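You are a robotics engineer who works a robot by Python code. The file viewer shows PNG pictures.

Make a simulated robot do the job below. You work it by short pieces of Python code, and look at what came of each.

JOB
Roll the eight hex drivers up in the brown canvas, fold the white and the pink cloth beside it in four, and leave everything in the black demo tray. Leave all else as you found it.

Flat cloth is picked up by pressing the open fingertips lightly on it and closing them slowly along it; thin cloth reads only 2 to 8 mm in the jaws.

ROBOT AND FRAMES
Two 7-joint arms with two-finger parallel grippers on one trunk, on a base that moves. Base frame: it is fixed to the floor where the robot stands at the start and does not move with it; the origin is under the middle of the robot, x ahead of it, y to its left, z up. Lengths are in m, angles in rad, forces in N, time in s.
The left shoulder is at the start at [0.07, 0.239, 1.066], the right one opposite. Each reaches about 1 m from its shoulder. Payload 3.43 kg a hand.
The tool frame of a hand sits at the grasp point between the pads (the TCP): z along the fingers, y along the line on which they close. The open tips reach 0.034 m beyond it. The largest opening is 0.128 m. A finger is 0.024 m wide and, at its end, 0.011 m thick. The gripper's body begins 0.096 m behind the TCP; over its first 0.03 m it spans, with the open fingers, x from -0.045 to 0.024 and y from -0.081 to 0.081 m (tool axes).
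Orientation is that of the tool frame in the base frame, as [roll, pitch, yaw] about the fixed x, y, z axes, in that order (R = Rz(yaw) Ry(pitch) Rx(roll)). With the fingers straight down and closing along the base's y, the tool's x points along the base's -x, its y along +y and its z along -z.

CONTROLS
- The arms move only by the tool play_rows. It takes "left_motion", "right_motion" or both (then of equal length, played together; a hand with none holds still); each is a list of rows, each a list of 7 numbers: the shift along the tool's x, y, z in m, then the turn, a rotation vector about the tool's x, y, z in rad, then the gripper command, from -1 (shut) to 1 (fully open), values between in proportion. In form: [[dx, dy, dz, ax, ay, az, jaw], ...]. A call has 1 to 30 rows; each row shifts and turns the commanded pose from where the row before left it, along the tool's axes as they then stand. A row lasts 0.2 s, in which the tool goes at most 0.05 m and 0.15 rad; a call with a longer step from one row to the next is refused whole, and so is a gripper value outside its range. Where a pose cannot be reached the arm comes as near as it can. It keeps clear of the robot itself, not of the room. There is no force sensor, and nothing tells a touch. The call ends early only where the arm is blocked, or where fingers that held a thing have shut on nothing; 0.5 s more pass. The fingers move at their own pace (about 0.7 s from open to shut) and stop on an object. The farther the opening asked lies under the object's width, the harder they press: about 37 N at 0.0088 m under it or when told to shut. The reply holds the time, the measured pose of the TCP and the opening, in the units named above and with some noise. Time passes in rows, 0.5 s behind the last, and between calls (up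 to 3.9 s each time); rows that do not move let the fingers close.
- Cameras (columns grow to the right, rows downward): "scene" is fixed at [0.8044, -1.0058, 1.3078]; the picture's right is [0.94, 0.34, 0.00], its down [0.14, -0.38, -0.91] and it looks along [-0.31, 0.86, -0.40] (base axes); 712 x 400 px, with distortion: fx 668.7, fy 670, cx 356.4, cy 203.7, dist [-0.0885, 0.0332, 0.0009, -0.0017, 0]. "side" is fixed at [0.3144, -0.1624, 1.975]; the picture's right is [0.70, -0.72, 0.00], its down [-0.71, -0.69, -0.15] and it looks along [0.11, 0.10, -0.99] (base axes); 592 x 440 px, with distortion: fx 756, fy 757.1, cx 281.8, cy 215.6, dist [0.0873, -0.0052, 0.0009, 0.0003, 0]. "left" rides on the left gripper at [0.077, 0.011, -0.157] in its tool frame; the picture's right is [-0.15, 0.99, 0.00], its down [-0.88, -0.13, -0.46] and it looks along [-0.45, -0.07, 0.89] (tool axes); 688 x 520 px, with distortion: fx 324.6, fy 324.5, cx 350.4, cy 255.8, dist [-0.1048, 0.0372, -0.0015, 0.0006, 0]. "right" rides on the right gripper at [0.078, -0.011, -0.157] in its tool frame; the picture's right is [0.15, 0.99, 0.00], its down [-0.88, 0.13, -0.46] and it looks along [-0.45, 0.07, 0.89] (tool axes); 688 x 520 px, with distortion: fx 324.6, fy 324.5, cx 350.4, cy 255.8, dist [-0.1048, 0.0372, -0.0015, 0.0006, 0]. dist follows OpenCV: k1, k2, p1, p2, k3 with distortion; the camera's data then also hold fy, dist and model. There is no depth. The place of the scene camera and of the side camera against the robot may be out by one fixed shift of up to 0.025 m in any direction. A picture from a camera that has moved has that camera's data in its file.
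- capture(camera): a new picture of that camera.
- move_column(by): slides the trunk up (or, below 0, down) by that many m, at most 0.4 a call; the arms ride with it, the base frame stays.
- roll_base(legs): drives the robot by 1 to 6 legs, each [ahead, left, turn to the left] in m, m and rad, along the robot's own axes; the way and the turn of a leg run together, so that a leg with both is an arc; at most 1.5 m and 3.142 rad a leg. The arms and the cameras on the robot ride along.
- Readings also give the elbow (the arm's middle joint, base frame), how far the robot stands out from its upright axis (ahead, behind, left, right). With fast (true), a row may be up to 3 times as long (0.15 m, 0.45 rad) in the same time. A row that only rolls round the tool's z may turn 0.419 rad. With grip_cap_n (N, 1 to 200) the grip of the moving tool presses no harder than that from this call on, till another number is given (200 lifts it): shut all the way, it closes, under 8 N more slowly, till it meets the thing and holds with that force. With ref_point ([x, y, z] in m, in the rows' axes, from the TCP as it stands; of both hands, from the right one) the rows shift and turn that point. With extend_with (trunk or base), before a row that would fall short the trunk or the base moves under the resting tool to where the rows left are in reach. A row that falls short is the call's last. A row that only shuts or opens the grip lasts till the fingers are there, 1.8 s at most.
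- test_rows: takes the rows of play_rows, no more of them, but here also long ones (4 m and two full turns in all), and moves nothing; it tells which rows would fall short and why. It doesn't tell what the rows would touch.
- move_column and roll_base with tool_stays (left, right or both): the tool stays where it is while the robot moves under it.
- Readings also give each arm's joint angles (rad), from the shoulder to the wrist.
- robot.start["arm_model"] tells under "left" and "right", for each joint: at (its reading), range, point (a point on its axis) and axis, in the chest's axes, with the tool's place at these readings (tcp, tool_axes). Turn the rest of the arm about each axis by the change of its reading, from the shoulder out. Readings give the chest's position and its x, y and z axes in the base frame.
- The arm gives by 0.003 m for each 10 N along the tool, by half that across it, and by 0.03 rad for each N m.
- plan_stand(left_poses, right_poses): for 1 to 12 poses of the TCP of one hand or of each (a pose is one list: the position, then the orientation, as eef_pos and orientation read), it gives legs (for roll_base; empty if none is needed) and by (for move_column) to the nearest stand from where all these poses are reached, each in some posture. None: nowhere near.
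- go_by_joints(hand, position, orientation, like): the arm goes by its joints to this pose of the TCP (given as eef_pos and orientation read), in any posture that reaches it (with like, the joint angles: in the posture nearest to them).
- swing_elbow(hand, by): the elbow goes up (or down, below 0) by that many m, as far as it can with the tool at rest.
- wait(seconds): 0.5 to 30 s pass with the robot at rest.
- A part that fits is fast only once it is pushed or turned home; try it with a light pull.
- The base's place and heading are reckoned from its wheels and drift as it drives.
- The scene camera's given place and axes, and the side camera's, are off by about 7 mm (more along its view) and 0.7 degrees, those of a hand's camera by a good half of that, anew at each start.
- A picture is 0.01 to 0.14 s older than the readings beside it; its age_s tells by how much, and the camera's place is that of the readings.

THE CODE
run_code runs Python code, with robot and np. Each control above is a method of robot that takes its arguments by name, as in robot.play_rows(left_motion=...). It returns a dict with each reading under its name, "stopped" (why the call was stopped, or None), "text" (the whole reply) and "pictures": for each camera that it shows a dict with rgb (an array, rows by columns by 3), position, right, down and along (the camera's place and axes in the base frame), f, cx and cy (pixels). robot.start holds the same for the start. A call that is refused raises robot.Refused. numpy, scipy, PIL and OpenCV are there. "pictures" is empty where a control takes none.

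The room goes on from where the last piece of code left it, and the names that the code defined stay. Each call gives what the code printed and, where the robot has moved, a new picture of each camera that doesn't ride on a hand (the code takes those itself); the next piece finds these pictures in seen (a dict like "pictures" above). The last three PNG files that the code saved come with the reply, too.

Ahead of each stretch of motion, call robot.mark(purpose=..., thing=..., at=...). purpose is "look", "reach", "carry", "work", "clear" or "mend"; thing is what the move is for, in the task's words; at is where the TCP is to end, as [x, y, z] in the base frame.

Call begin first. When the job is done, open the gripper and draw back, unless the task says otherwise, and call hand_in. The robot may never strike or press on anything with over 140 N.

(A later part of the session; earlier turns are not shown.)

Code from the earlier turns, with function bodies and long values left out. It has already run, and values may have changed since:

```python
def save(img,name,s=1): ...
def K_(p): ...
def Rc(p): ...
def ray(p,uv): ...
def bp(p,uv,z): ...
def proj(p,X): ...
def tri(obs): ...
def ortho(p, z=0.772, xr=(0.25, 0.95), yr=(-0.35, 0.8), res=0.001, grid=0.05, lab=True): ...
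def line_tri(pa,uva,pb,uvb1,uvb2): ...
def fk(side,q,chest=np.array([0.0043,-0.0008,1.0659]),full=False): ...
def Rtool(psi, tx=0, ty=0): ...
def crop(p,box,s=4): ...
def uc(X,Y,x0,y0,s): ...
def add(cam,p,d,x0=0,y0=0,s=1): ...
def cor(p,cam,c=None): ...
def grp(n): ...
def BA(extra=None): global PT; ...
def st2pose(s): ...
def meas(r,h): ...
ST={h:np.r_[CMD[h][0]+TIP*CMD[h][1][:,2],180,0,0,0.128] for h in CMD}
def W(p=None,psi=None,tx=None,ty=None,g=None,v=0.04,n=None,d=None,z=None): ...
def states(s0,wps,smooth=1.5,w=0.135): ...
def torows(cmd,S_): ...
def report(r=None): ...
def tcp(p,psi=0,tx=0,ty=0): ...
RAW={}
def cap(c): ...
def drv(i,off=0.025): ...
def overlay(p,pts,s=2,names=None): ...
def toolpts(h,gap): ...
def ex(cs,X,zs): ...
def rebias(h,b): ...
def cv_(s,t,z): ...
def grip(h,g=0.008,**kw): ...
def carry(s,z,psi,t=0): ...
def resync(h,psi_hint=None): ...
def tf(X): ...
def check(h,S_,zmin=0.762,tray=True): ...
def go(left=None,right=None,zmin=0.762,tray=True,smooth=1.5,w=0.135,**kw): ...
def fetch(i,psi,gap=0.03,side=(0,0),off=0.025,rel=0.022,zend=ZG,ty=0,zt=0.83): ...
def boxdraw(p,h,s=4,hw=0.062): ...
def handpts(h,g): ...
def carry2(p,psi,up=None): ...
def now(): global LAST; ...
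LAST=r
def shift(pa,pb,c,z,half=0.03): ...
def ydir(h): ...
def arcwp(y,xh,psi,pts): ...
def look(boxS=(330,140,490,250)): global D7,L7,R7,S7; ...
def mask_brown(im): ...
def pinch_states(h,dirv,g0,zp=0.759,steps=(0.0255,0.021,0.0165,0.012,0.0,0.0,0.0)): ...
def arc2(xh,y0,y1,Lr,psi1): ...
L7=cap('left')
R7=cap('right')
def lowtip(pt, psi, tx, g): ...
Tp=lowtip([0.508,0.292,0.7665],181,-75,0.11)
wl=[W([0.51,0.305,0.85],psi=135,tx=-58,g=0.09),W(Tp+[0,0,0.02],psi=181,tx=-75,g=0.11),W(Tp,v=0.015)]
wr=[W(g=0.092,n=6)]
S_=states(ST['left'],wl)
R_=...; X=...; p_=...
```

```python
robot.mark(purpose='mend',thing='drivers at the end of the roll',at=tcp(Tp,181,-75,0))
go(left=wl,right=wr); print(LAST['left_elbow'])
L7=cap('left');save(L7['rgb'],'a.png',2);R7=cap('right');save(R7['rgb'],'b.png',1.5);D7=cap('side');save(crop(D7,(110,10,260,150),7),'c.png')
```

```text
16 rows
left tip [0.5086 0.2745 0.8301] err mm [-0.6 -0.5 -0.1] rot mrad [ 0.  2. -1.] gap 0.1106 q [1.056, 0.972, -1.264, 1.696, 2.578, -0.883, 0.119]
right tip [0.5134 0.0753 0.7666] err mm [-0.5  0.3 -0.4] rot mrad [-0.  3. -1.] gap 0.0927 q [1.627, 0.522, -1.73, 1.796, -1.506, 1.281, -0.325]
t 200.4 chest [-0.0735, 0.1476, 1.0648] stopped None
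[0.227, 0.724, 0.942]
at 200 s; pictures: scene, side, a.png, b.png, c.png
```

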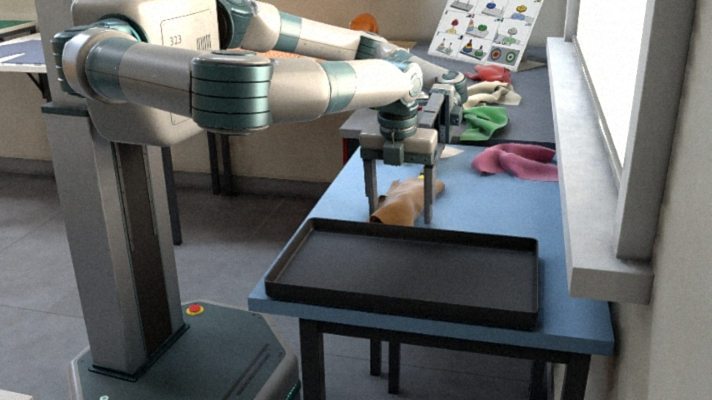

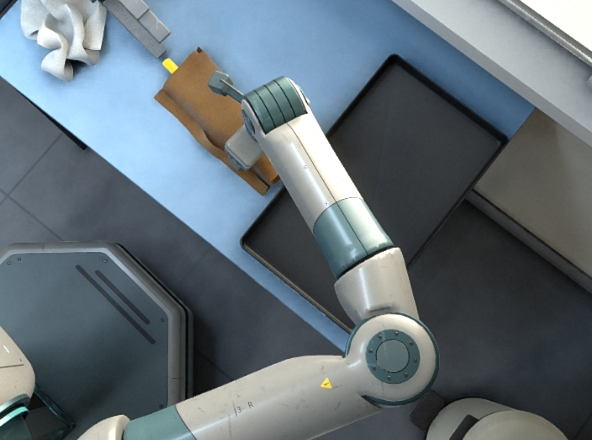

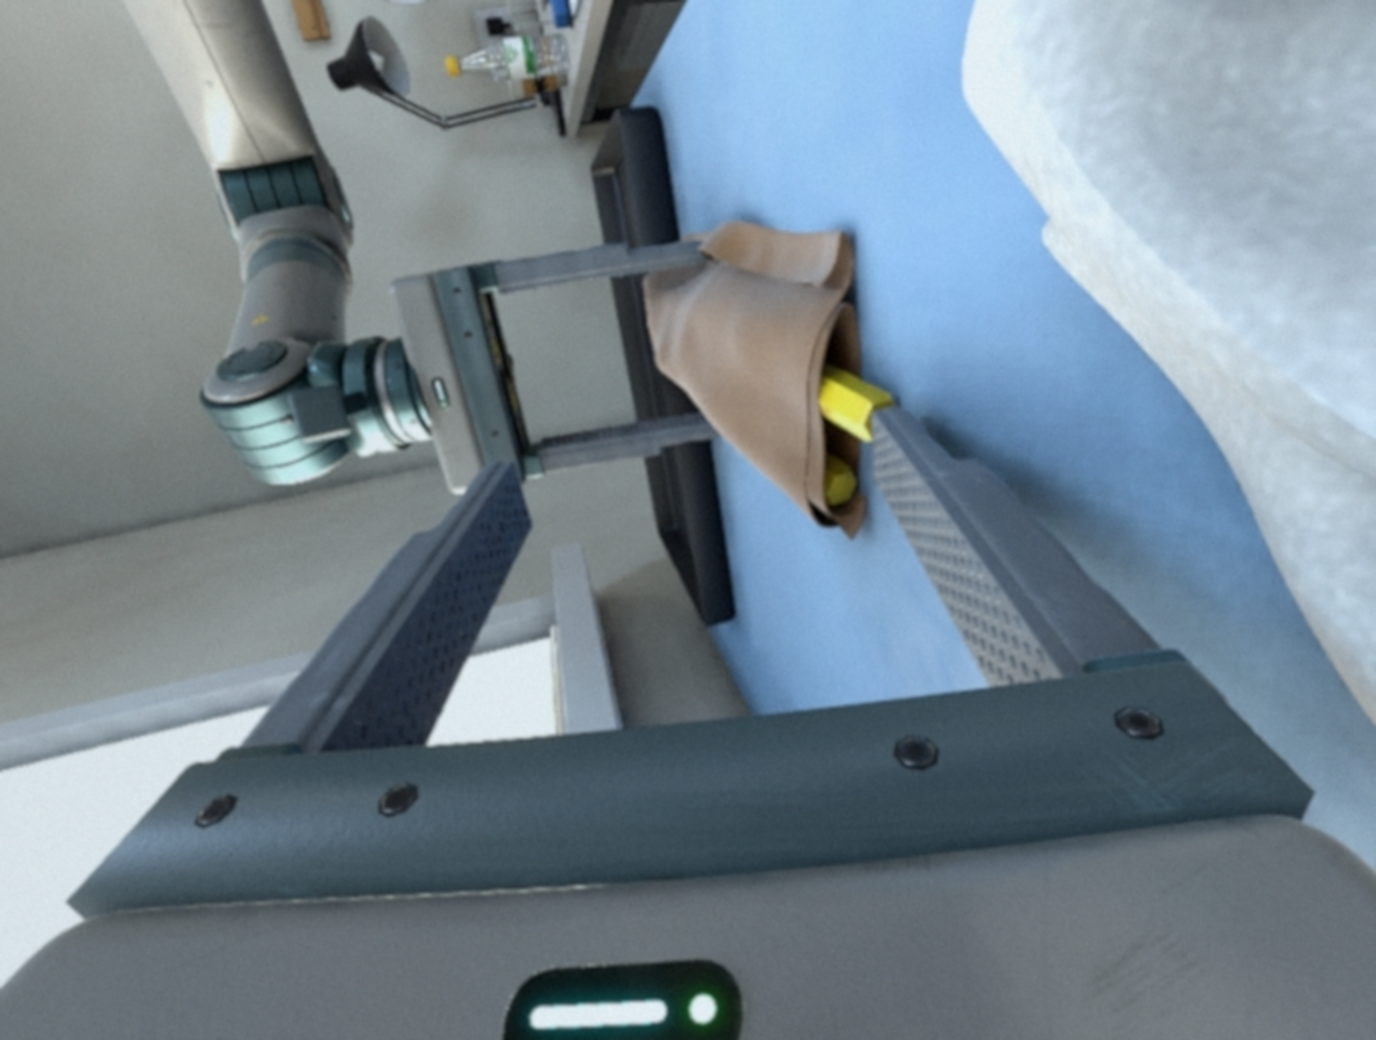

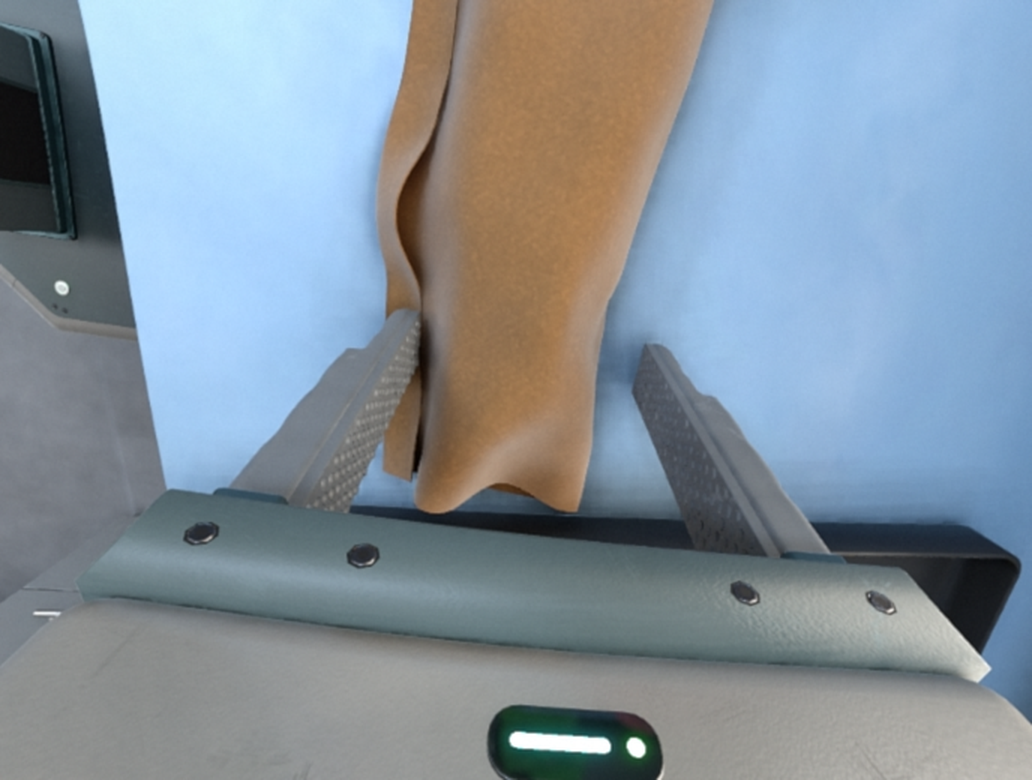

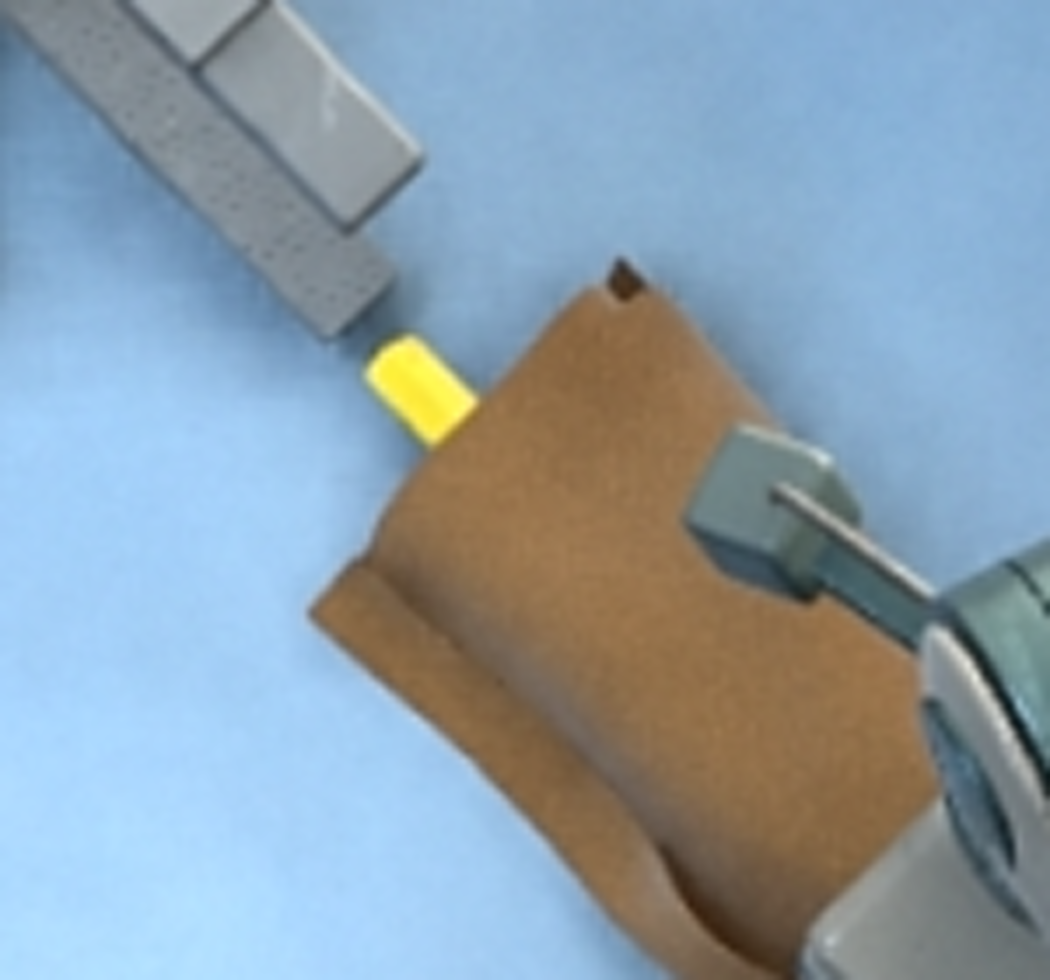

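```python
print(tri([(L7,(838/2,487/2)),(cor(RAW['left'],'left'),(838/2,487/2))]) if 0 else bp(L7,(840/2,487/2),0.7695), bp(L7,(880/2,418/2),0.7695))
lt=lambda x,y,z=0.7640:lowtip([x,y,z],181,-75,0.11)
go(left=[W(lt(0.513,0.278),v=0.012),W(lt(0.511,0.25),v=0.009),W(lt(0.510,0.224),v=0.008)])
L7=cap('left');save(crop(L7,(280,80,520,330),4),'a.png');R7=cap('right');save(R7['rgb'],'b.png',1.5);D7=cap('side');save(crop(D7,(110,10,260,150),7),'c.png')
```

```text
[0.5378 0.2519 0.7695] [0.5006 0.2833 0.7695]
10 rows
left tip [0.5109 0.2071 0.8271] err mm [-0.2  0.1 -0.6] rot mrad [ 1.  4. -1.] gap 0.1106 q [1.035, 0.86, -1.234, 1.738, 2.438, -0.778, 0.257]
right tip [0.5134 0.0752 0.7666] err mm [-0.5  0.2 -0.4] rot mrad [-0.  3. -1.] gap 0.0927 q [1.627, 0.522, -1.73, 1.796, -1.506, 1.281, -0.323]
t 202.8 chest [-0.0734, 0.1475, 1.065] stopped None
at 203 s; pictures: scene, side, a.png, b.png, c.png
```

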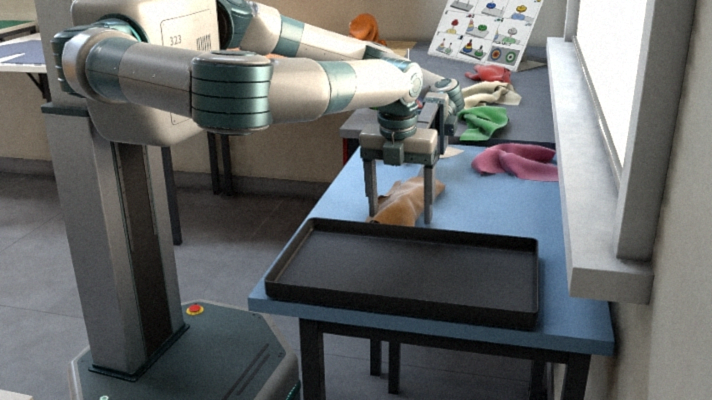

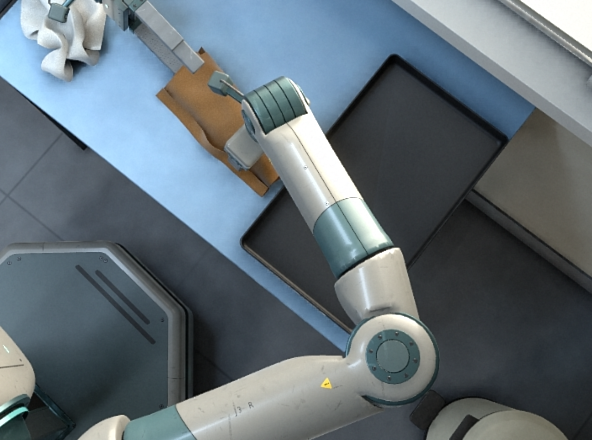

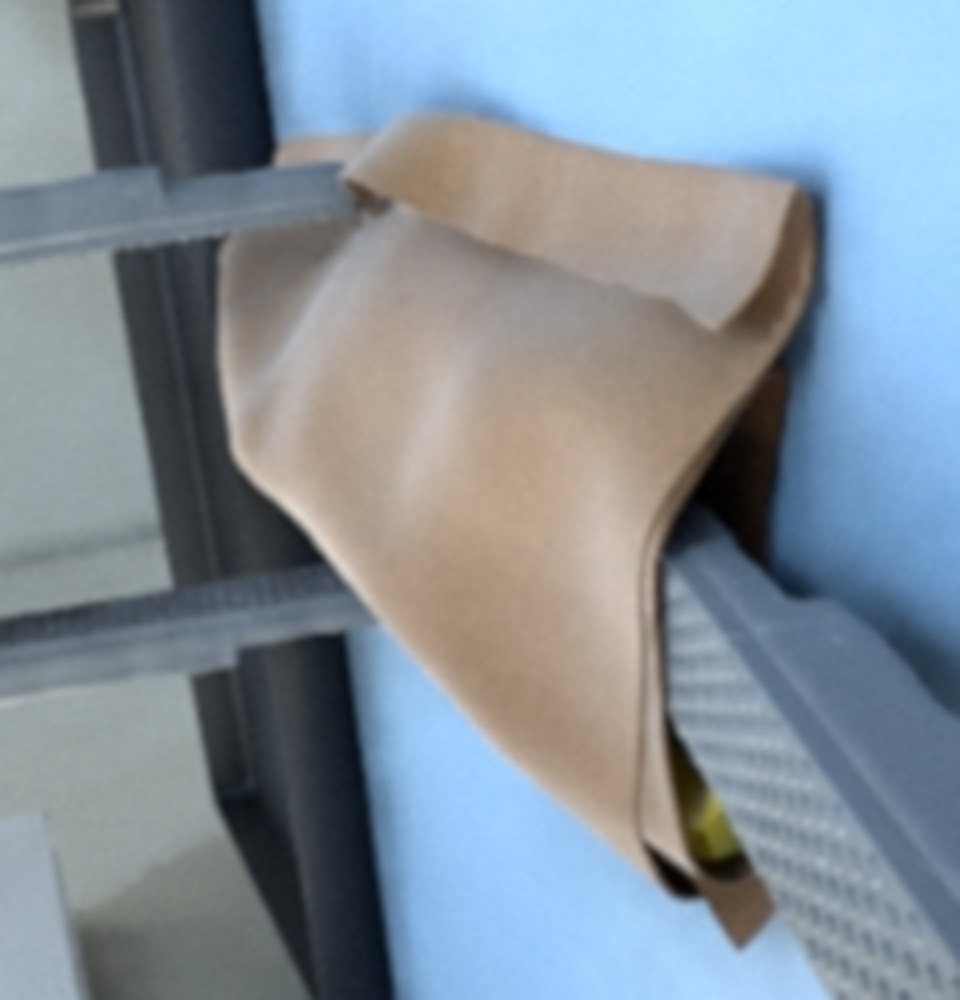

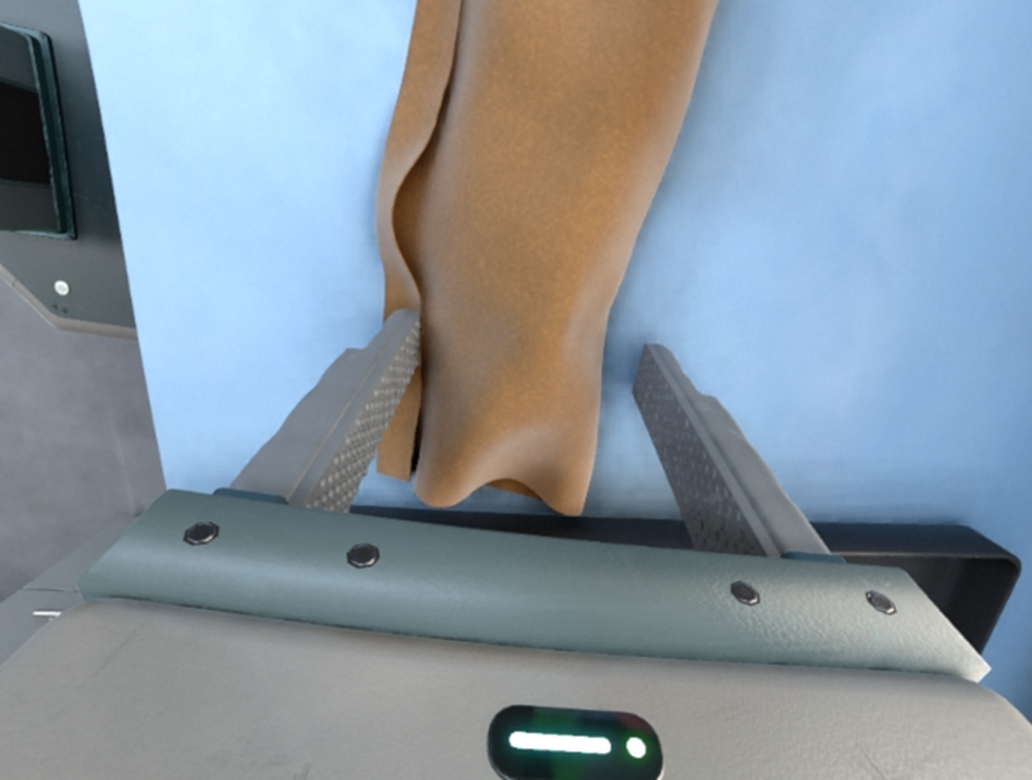

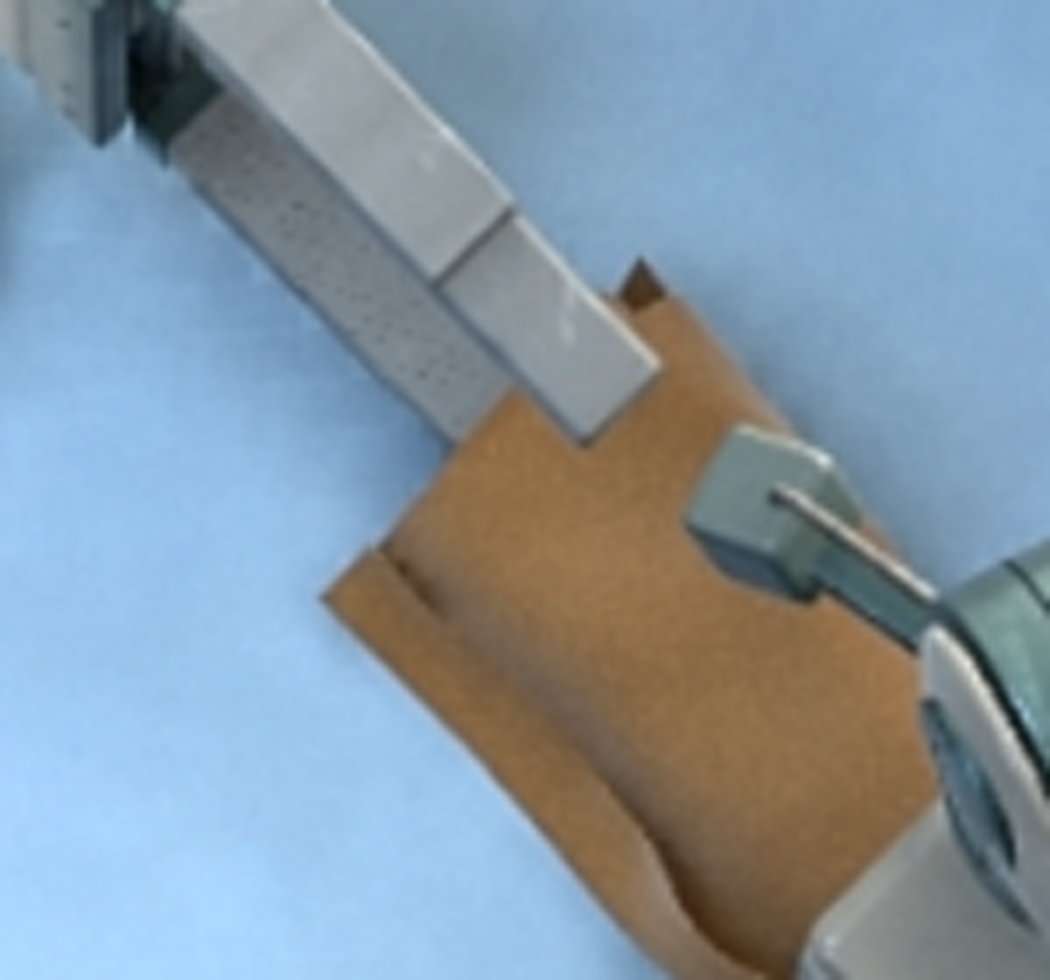

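```python
go(left=[W(lt(0.512,0.263),v=0.015),W(lt(0.5365,0.264),v=0.012)])
L7=cap('left');save(crop(L7,(280,80,520,330),4),'a.png')
D7=cap('side');save(crop(D7,(110,10,260,150),7),'c.png')
```

```text
7 rows
left tip [0.5372 0.2463 0.8275] err mm [-0.4 -0.7 -0.2] rot mrad [ 0.  2. -3.] gap 0.1106 q [1.037, 0.869, -1.197, 1.616, 2.496, -0.906, 0.183]
right tip [0.5134 0.0753 0.7665] err mm [-0.5  0.3 -0.5] rot mrad [-0.  3. -1.] gap 0.0927 q [1.628, 0.522, -1.73, 1.798, -1.504, 1.281, -0.323]
t 204.6 chest [-0.0733, 0.1475, 1.0644] stopped None
at 205 s; pictures: scene, side, a.png, c.png
```

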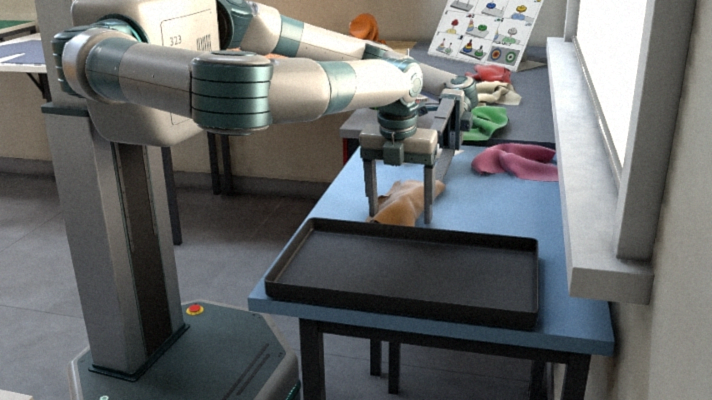

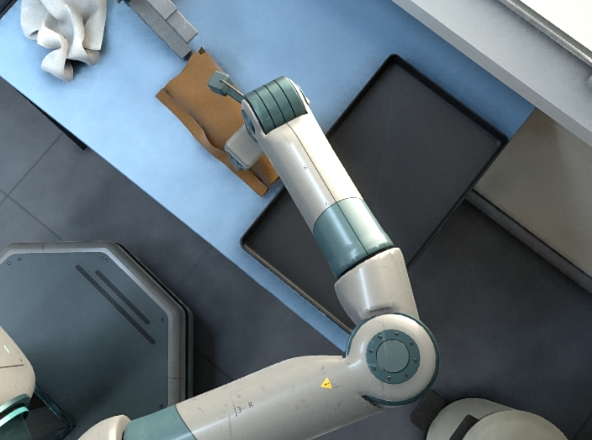

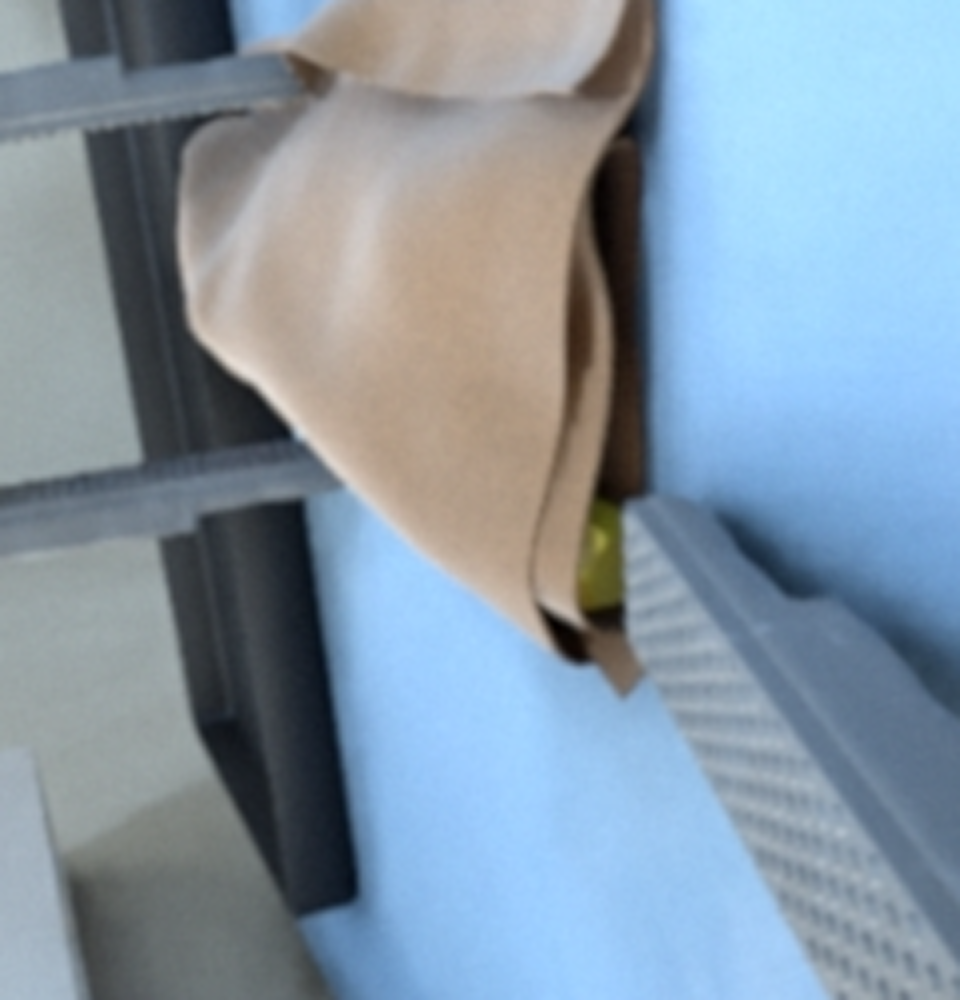

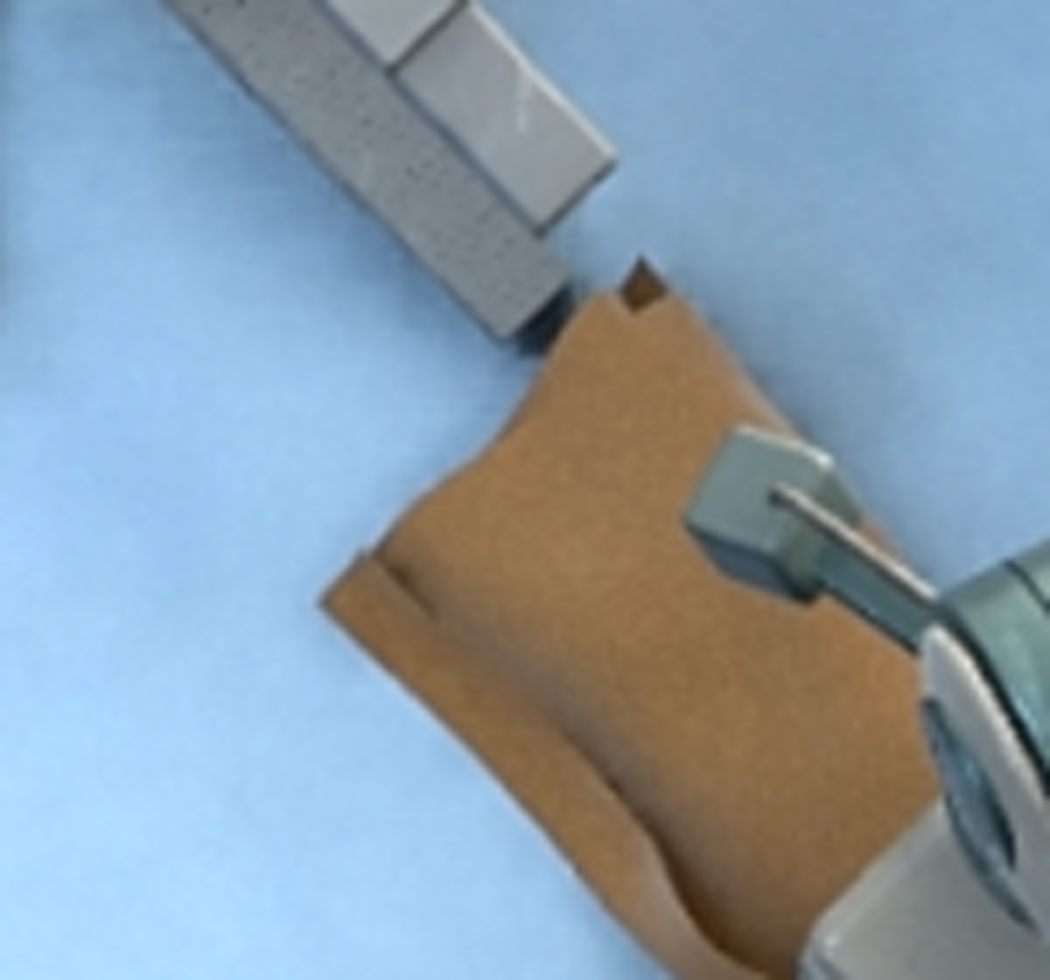

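```python
go(left=[W(lt(0.539,0.256,0.7632),v=0.008),W(lt(0.537,0.225,0.7634),v=0.008)])
L7=cap('left');a1=crop(L7,(280,80,520,330),3);D7=cap('side');c1=crop(D7,(110,10,260,150),5)
go(left=[W(lt(0.537,0.275,0.765),v=0.015)])
L7=cap('left');a2=crop(L7,(280,80,520,330),3);D7=cap('side');c2=crop(D7,(110,10,260,150),5)
save(np.hstack([a1,a2]),'a.png');save(np.hstack([c1,c2]),'c.png');R7=cap('right');save(R7['rgb'],'b.png',1.5)
```

```text
7 rows
left tip [0.538  0.2075 0.8266] err mm [-0.1 -0.5 -0.5] rot mrad [ 1.  2. -1.] gap 0.1106 q [1.066, 0.819, -1.244, 1.641, 2.47, -0.826, 0.223]
right tip [0.5134 0.0752 0.7666] err mm [-0.5  0.2 -0.4] rot mrad [-0.  3. -1.] gap 0.0927 q [1.628, 0.522, -1.73, 1.798, -1.504, 1.283, -0.323]
t 206.6 chest [-0.0733, 0.1474, 1.0639] stopped None
5 rows
left tip [0.5387 0.2576 0.8284] err mm [ 0.5 -0.4 -0.3] rot mrad [ 0.  2. -1.] gap 0.1106 q [1.035, 0.883, -1.189, 1.604, 2.506, -0.929, 0.173]
right tip [0.5135 0.0752 0.7665] err mm [-0.4  0.2 -0.5] rot mrad [-0.  3. -1.] gap 0.0927 q [1.628, 0.522, -1.73, 1.798, -1.504, 1.283, -0.323]
t 208.3 chest [-0.0733, 0.1475, 1.0639] stopped None
at 208 s; pictures: scene, side, a.png, c.png, b.png
```

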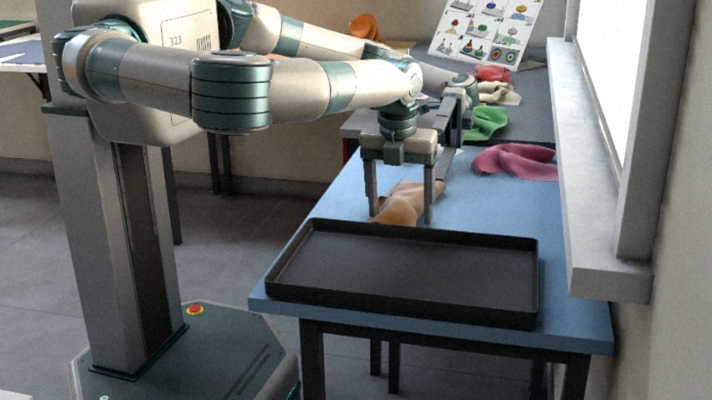

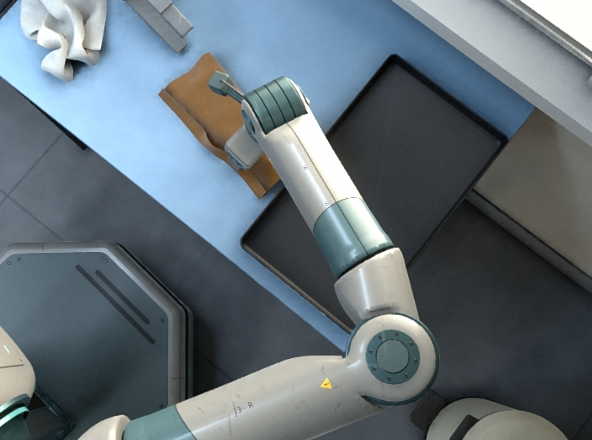

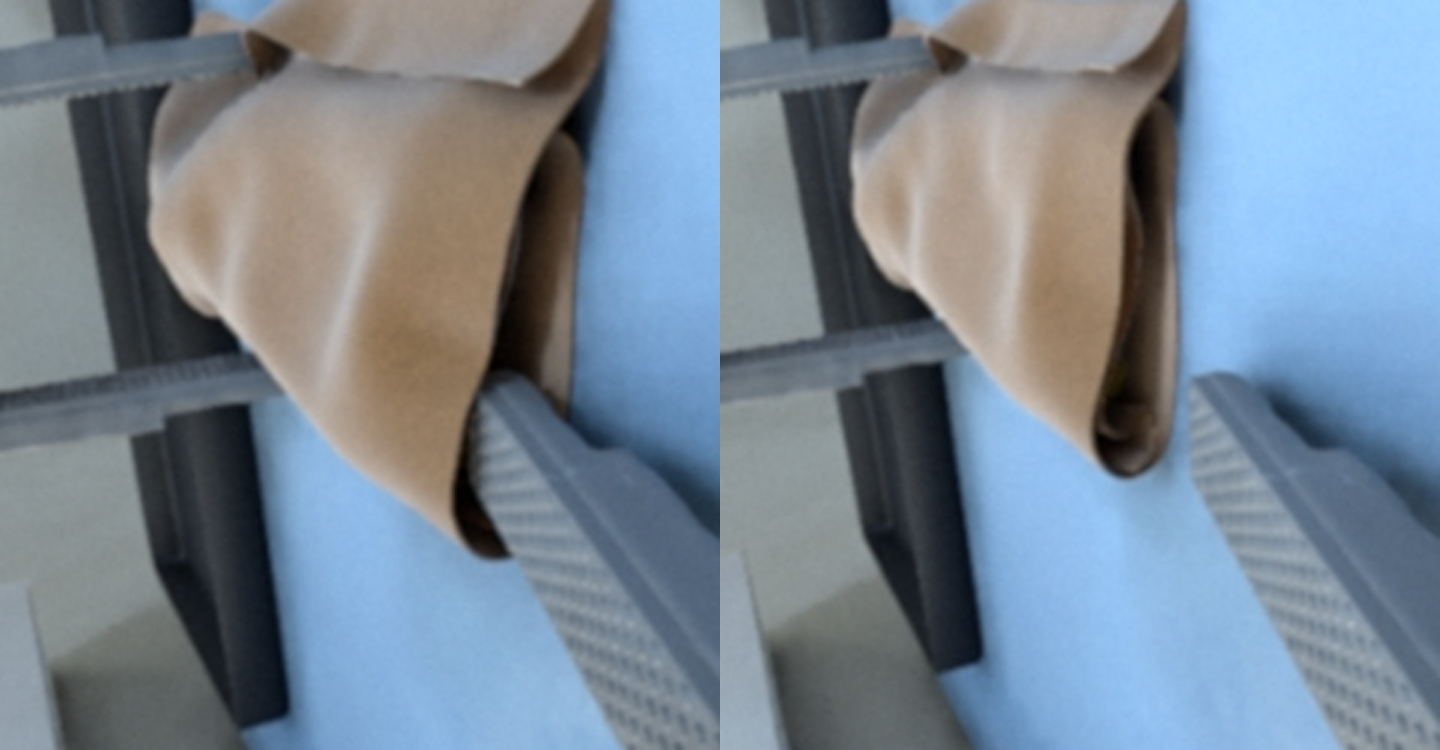

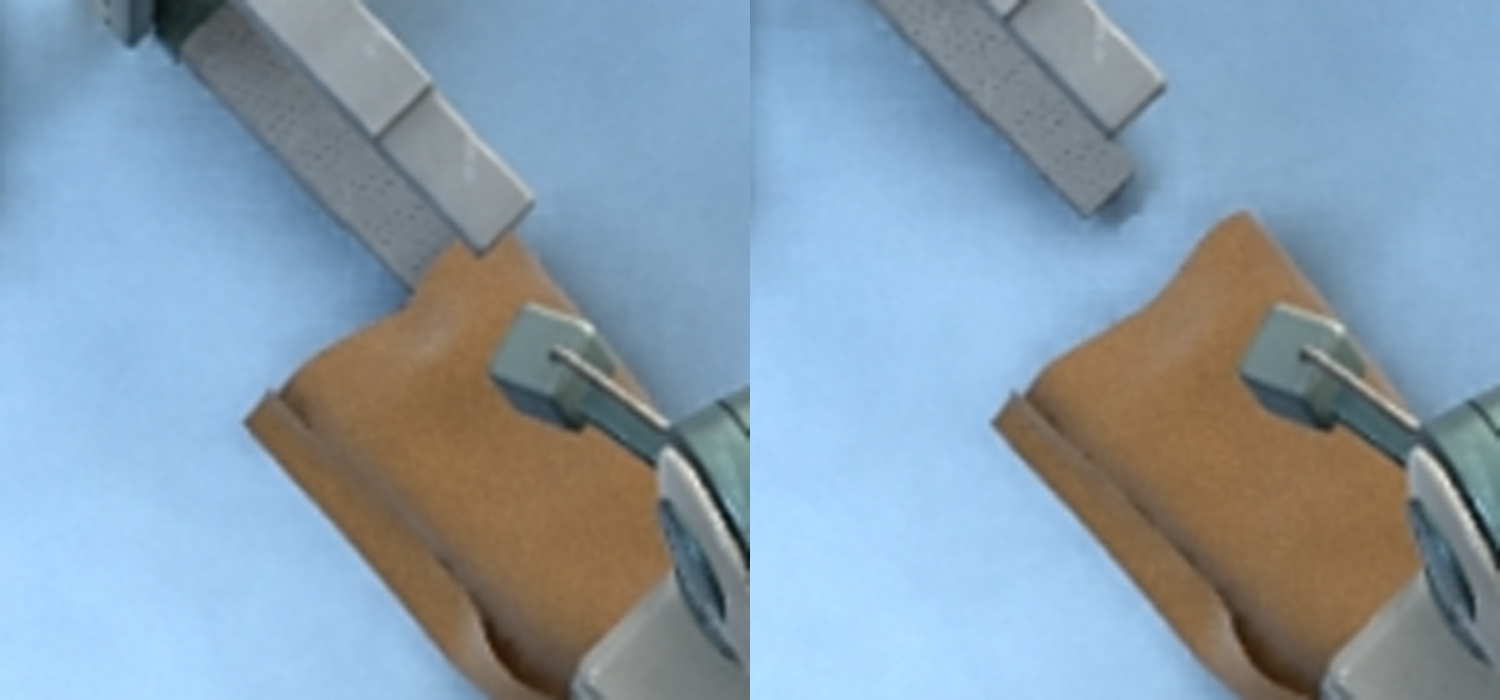

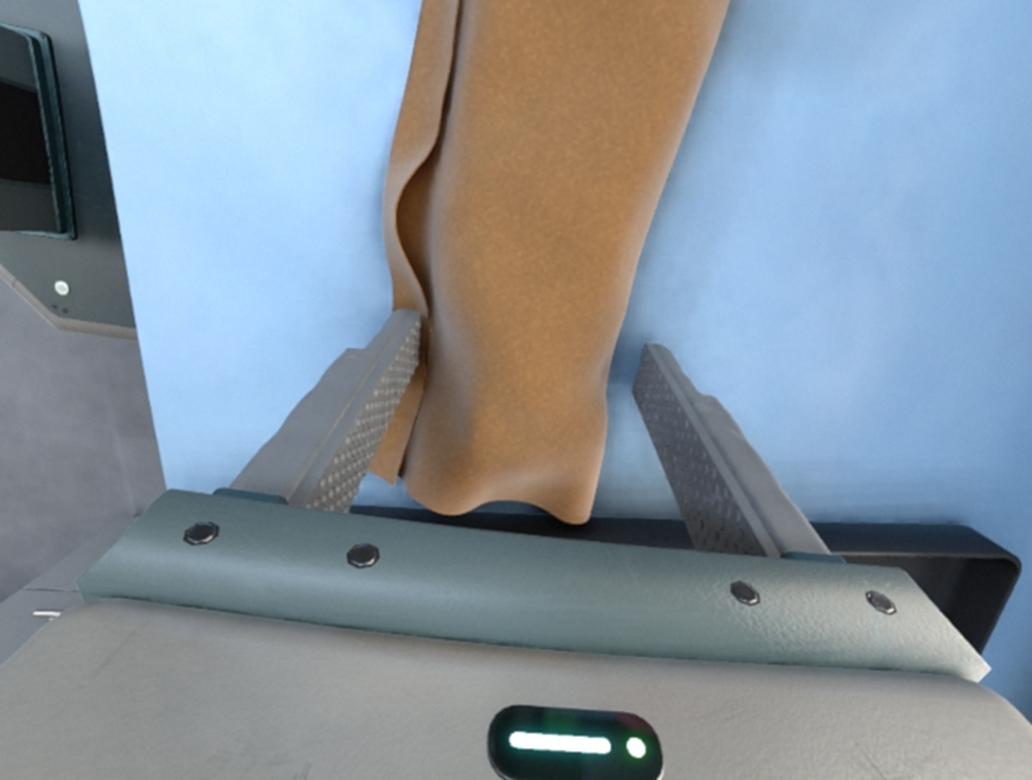

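```python
R7=cap('right');S7=cap('scene');L7=cap('left')
save(ortho(R7,z=0.772,xr=(0.42,0.58),yr=(-0.02,0.22),res=0.00025,grid=0.01,lab=False),'a.png');save(crop(S7,(355,160,455,235),11),'b.png');save(crop(R7,(230,60,340,260),6),'c.png')
```

```text
at 208 s; pictures: a.png, b.png, c.png
```

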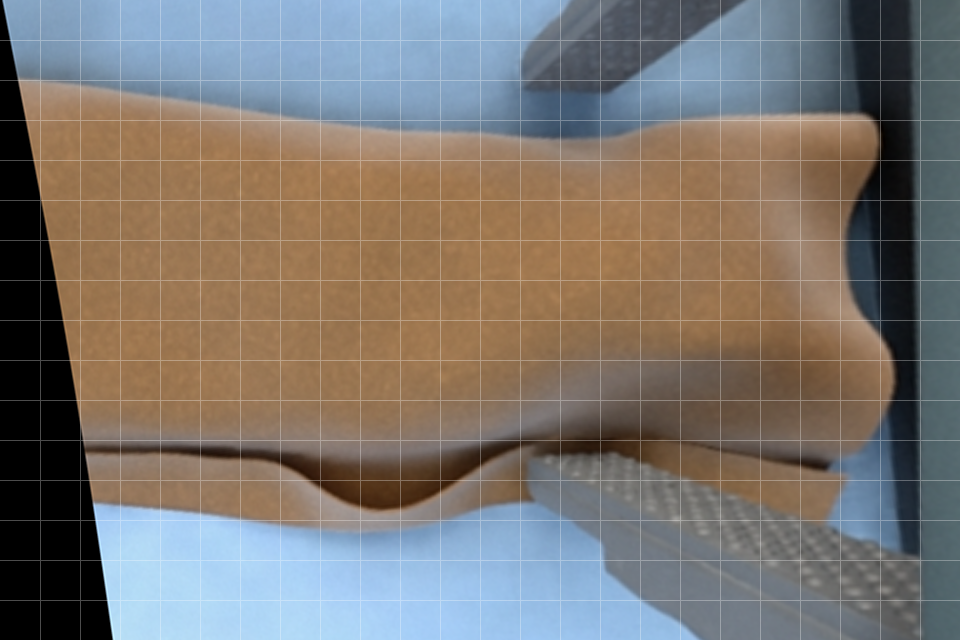

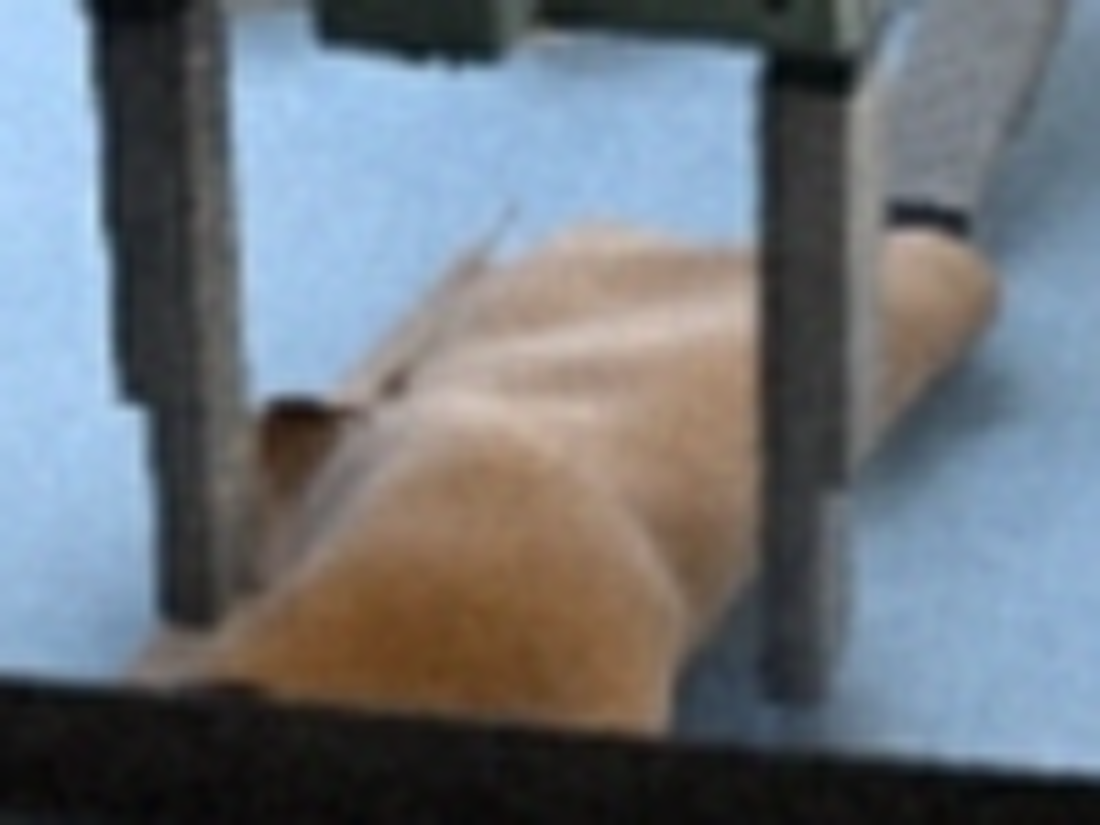

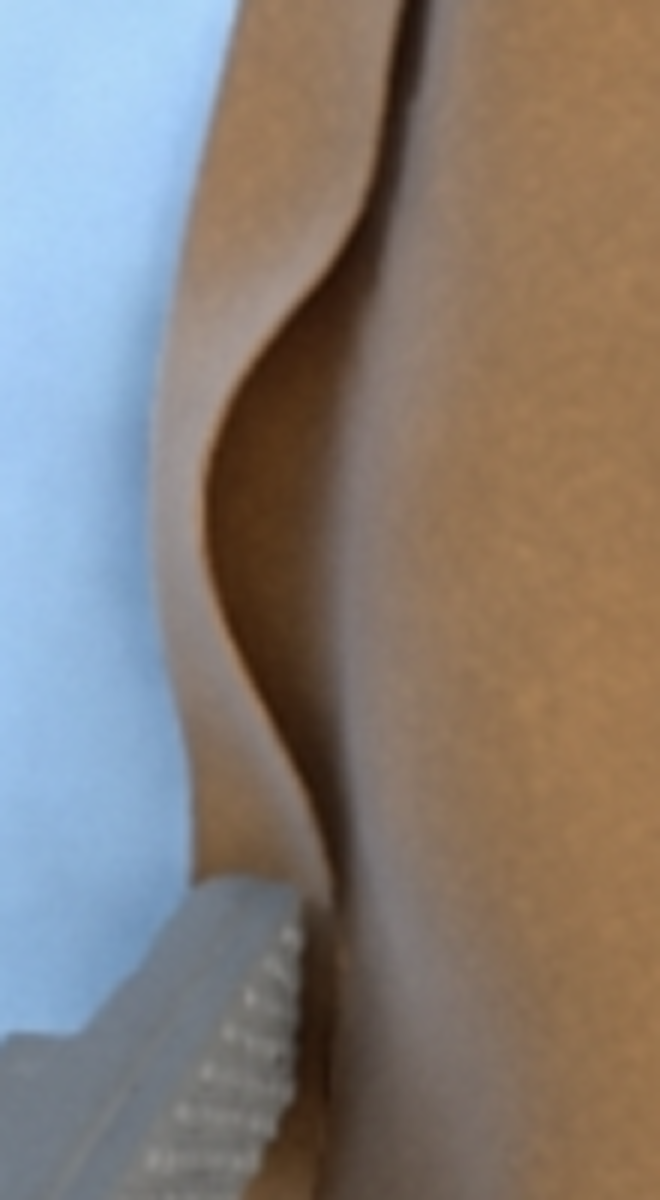

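```python
report()
look()
```

```text
left tip [0.5387 0.2576 0.8284] err mm [ 0.5 -0.4 -0.3] rot mrad [ 0.  2. -1.] gap 0.1106 q [1.035, 0.883, -1.189, 1.604, 2.506, -0.929, 0.173]
right tip [0.5135 0.0752 0.7665] err mm [-0.4  0.2 -0.5] rot mrad [-0.  3. -1.] gap 0.0927 q [1.628, 0.522, -1.73, 1.798, -1.504, 1.283, -0.323]
t 208.3 chest [-0.0733, 0.1475, 1.0639] stopped None
at 208 s; pictures: a.png, b.png
```

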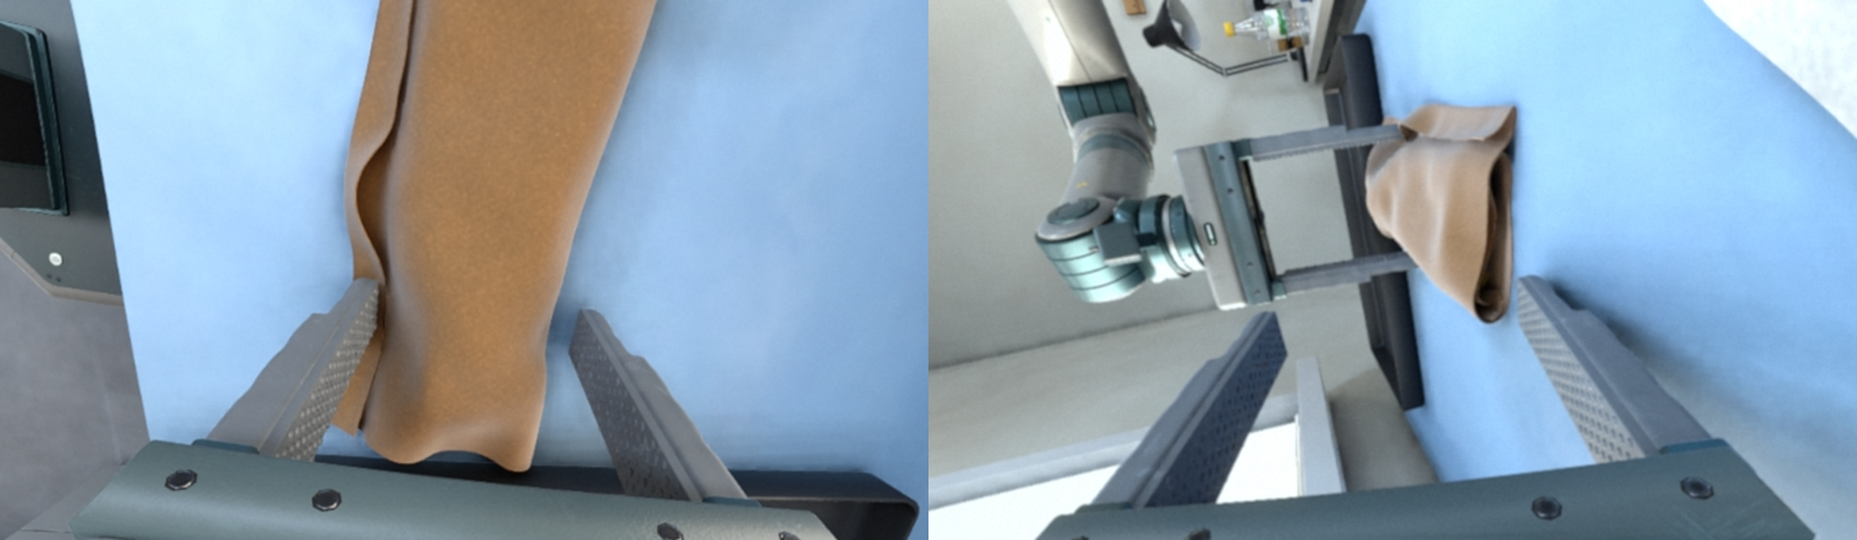

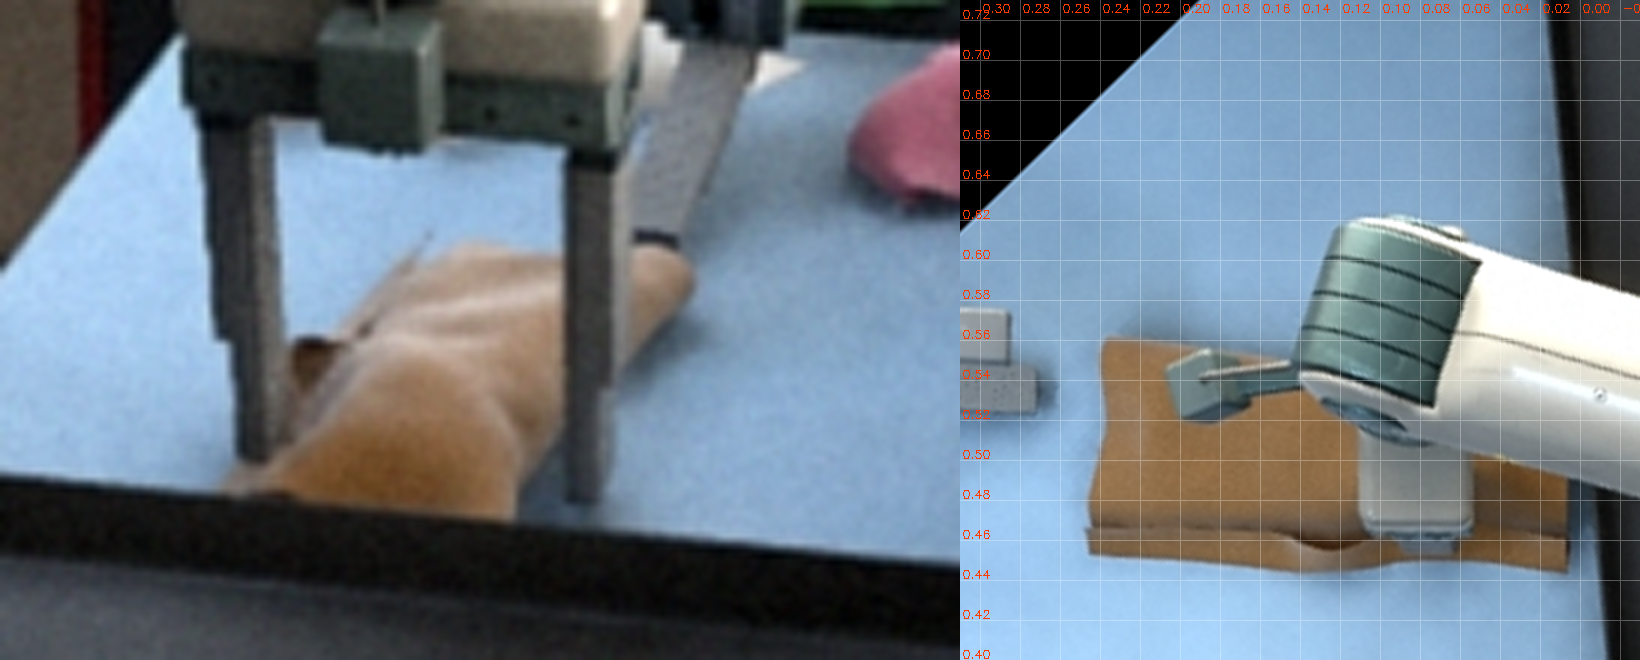

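```python
save(np.hstack([np.pad(S7['rgb'],((0,40),(0,0),(0,0))),D7['rgb']]),'a.png',1.4)
save(crop(R7,(200,0,520,380),3),'b.png')
save(crop(L7,(280,40,480,280),4),'c.png')
print(ST)
```

```text
{'left': array([  0.5382,   0.2579,   0.8287, 181.    , -75.    ,   0.    ,   0.11  ]), 'right': array([ 0.514,  0.075,  0.767, 91.   ,  9.   ,  0.   ,  0.092])}
at 208 s; pictures: a.png, b.png, c.png
```

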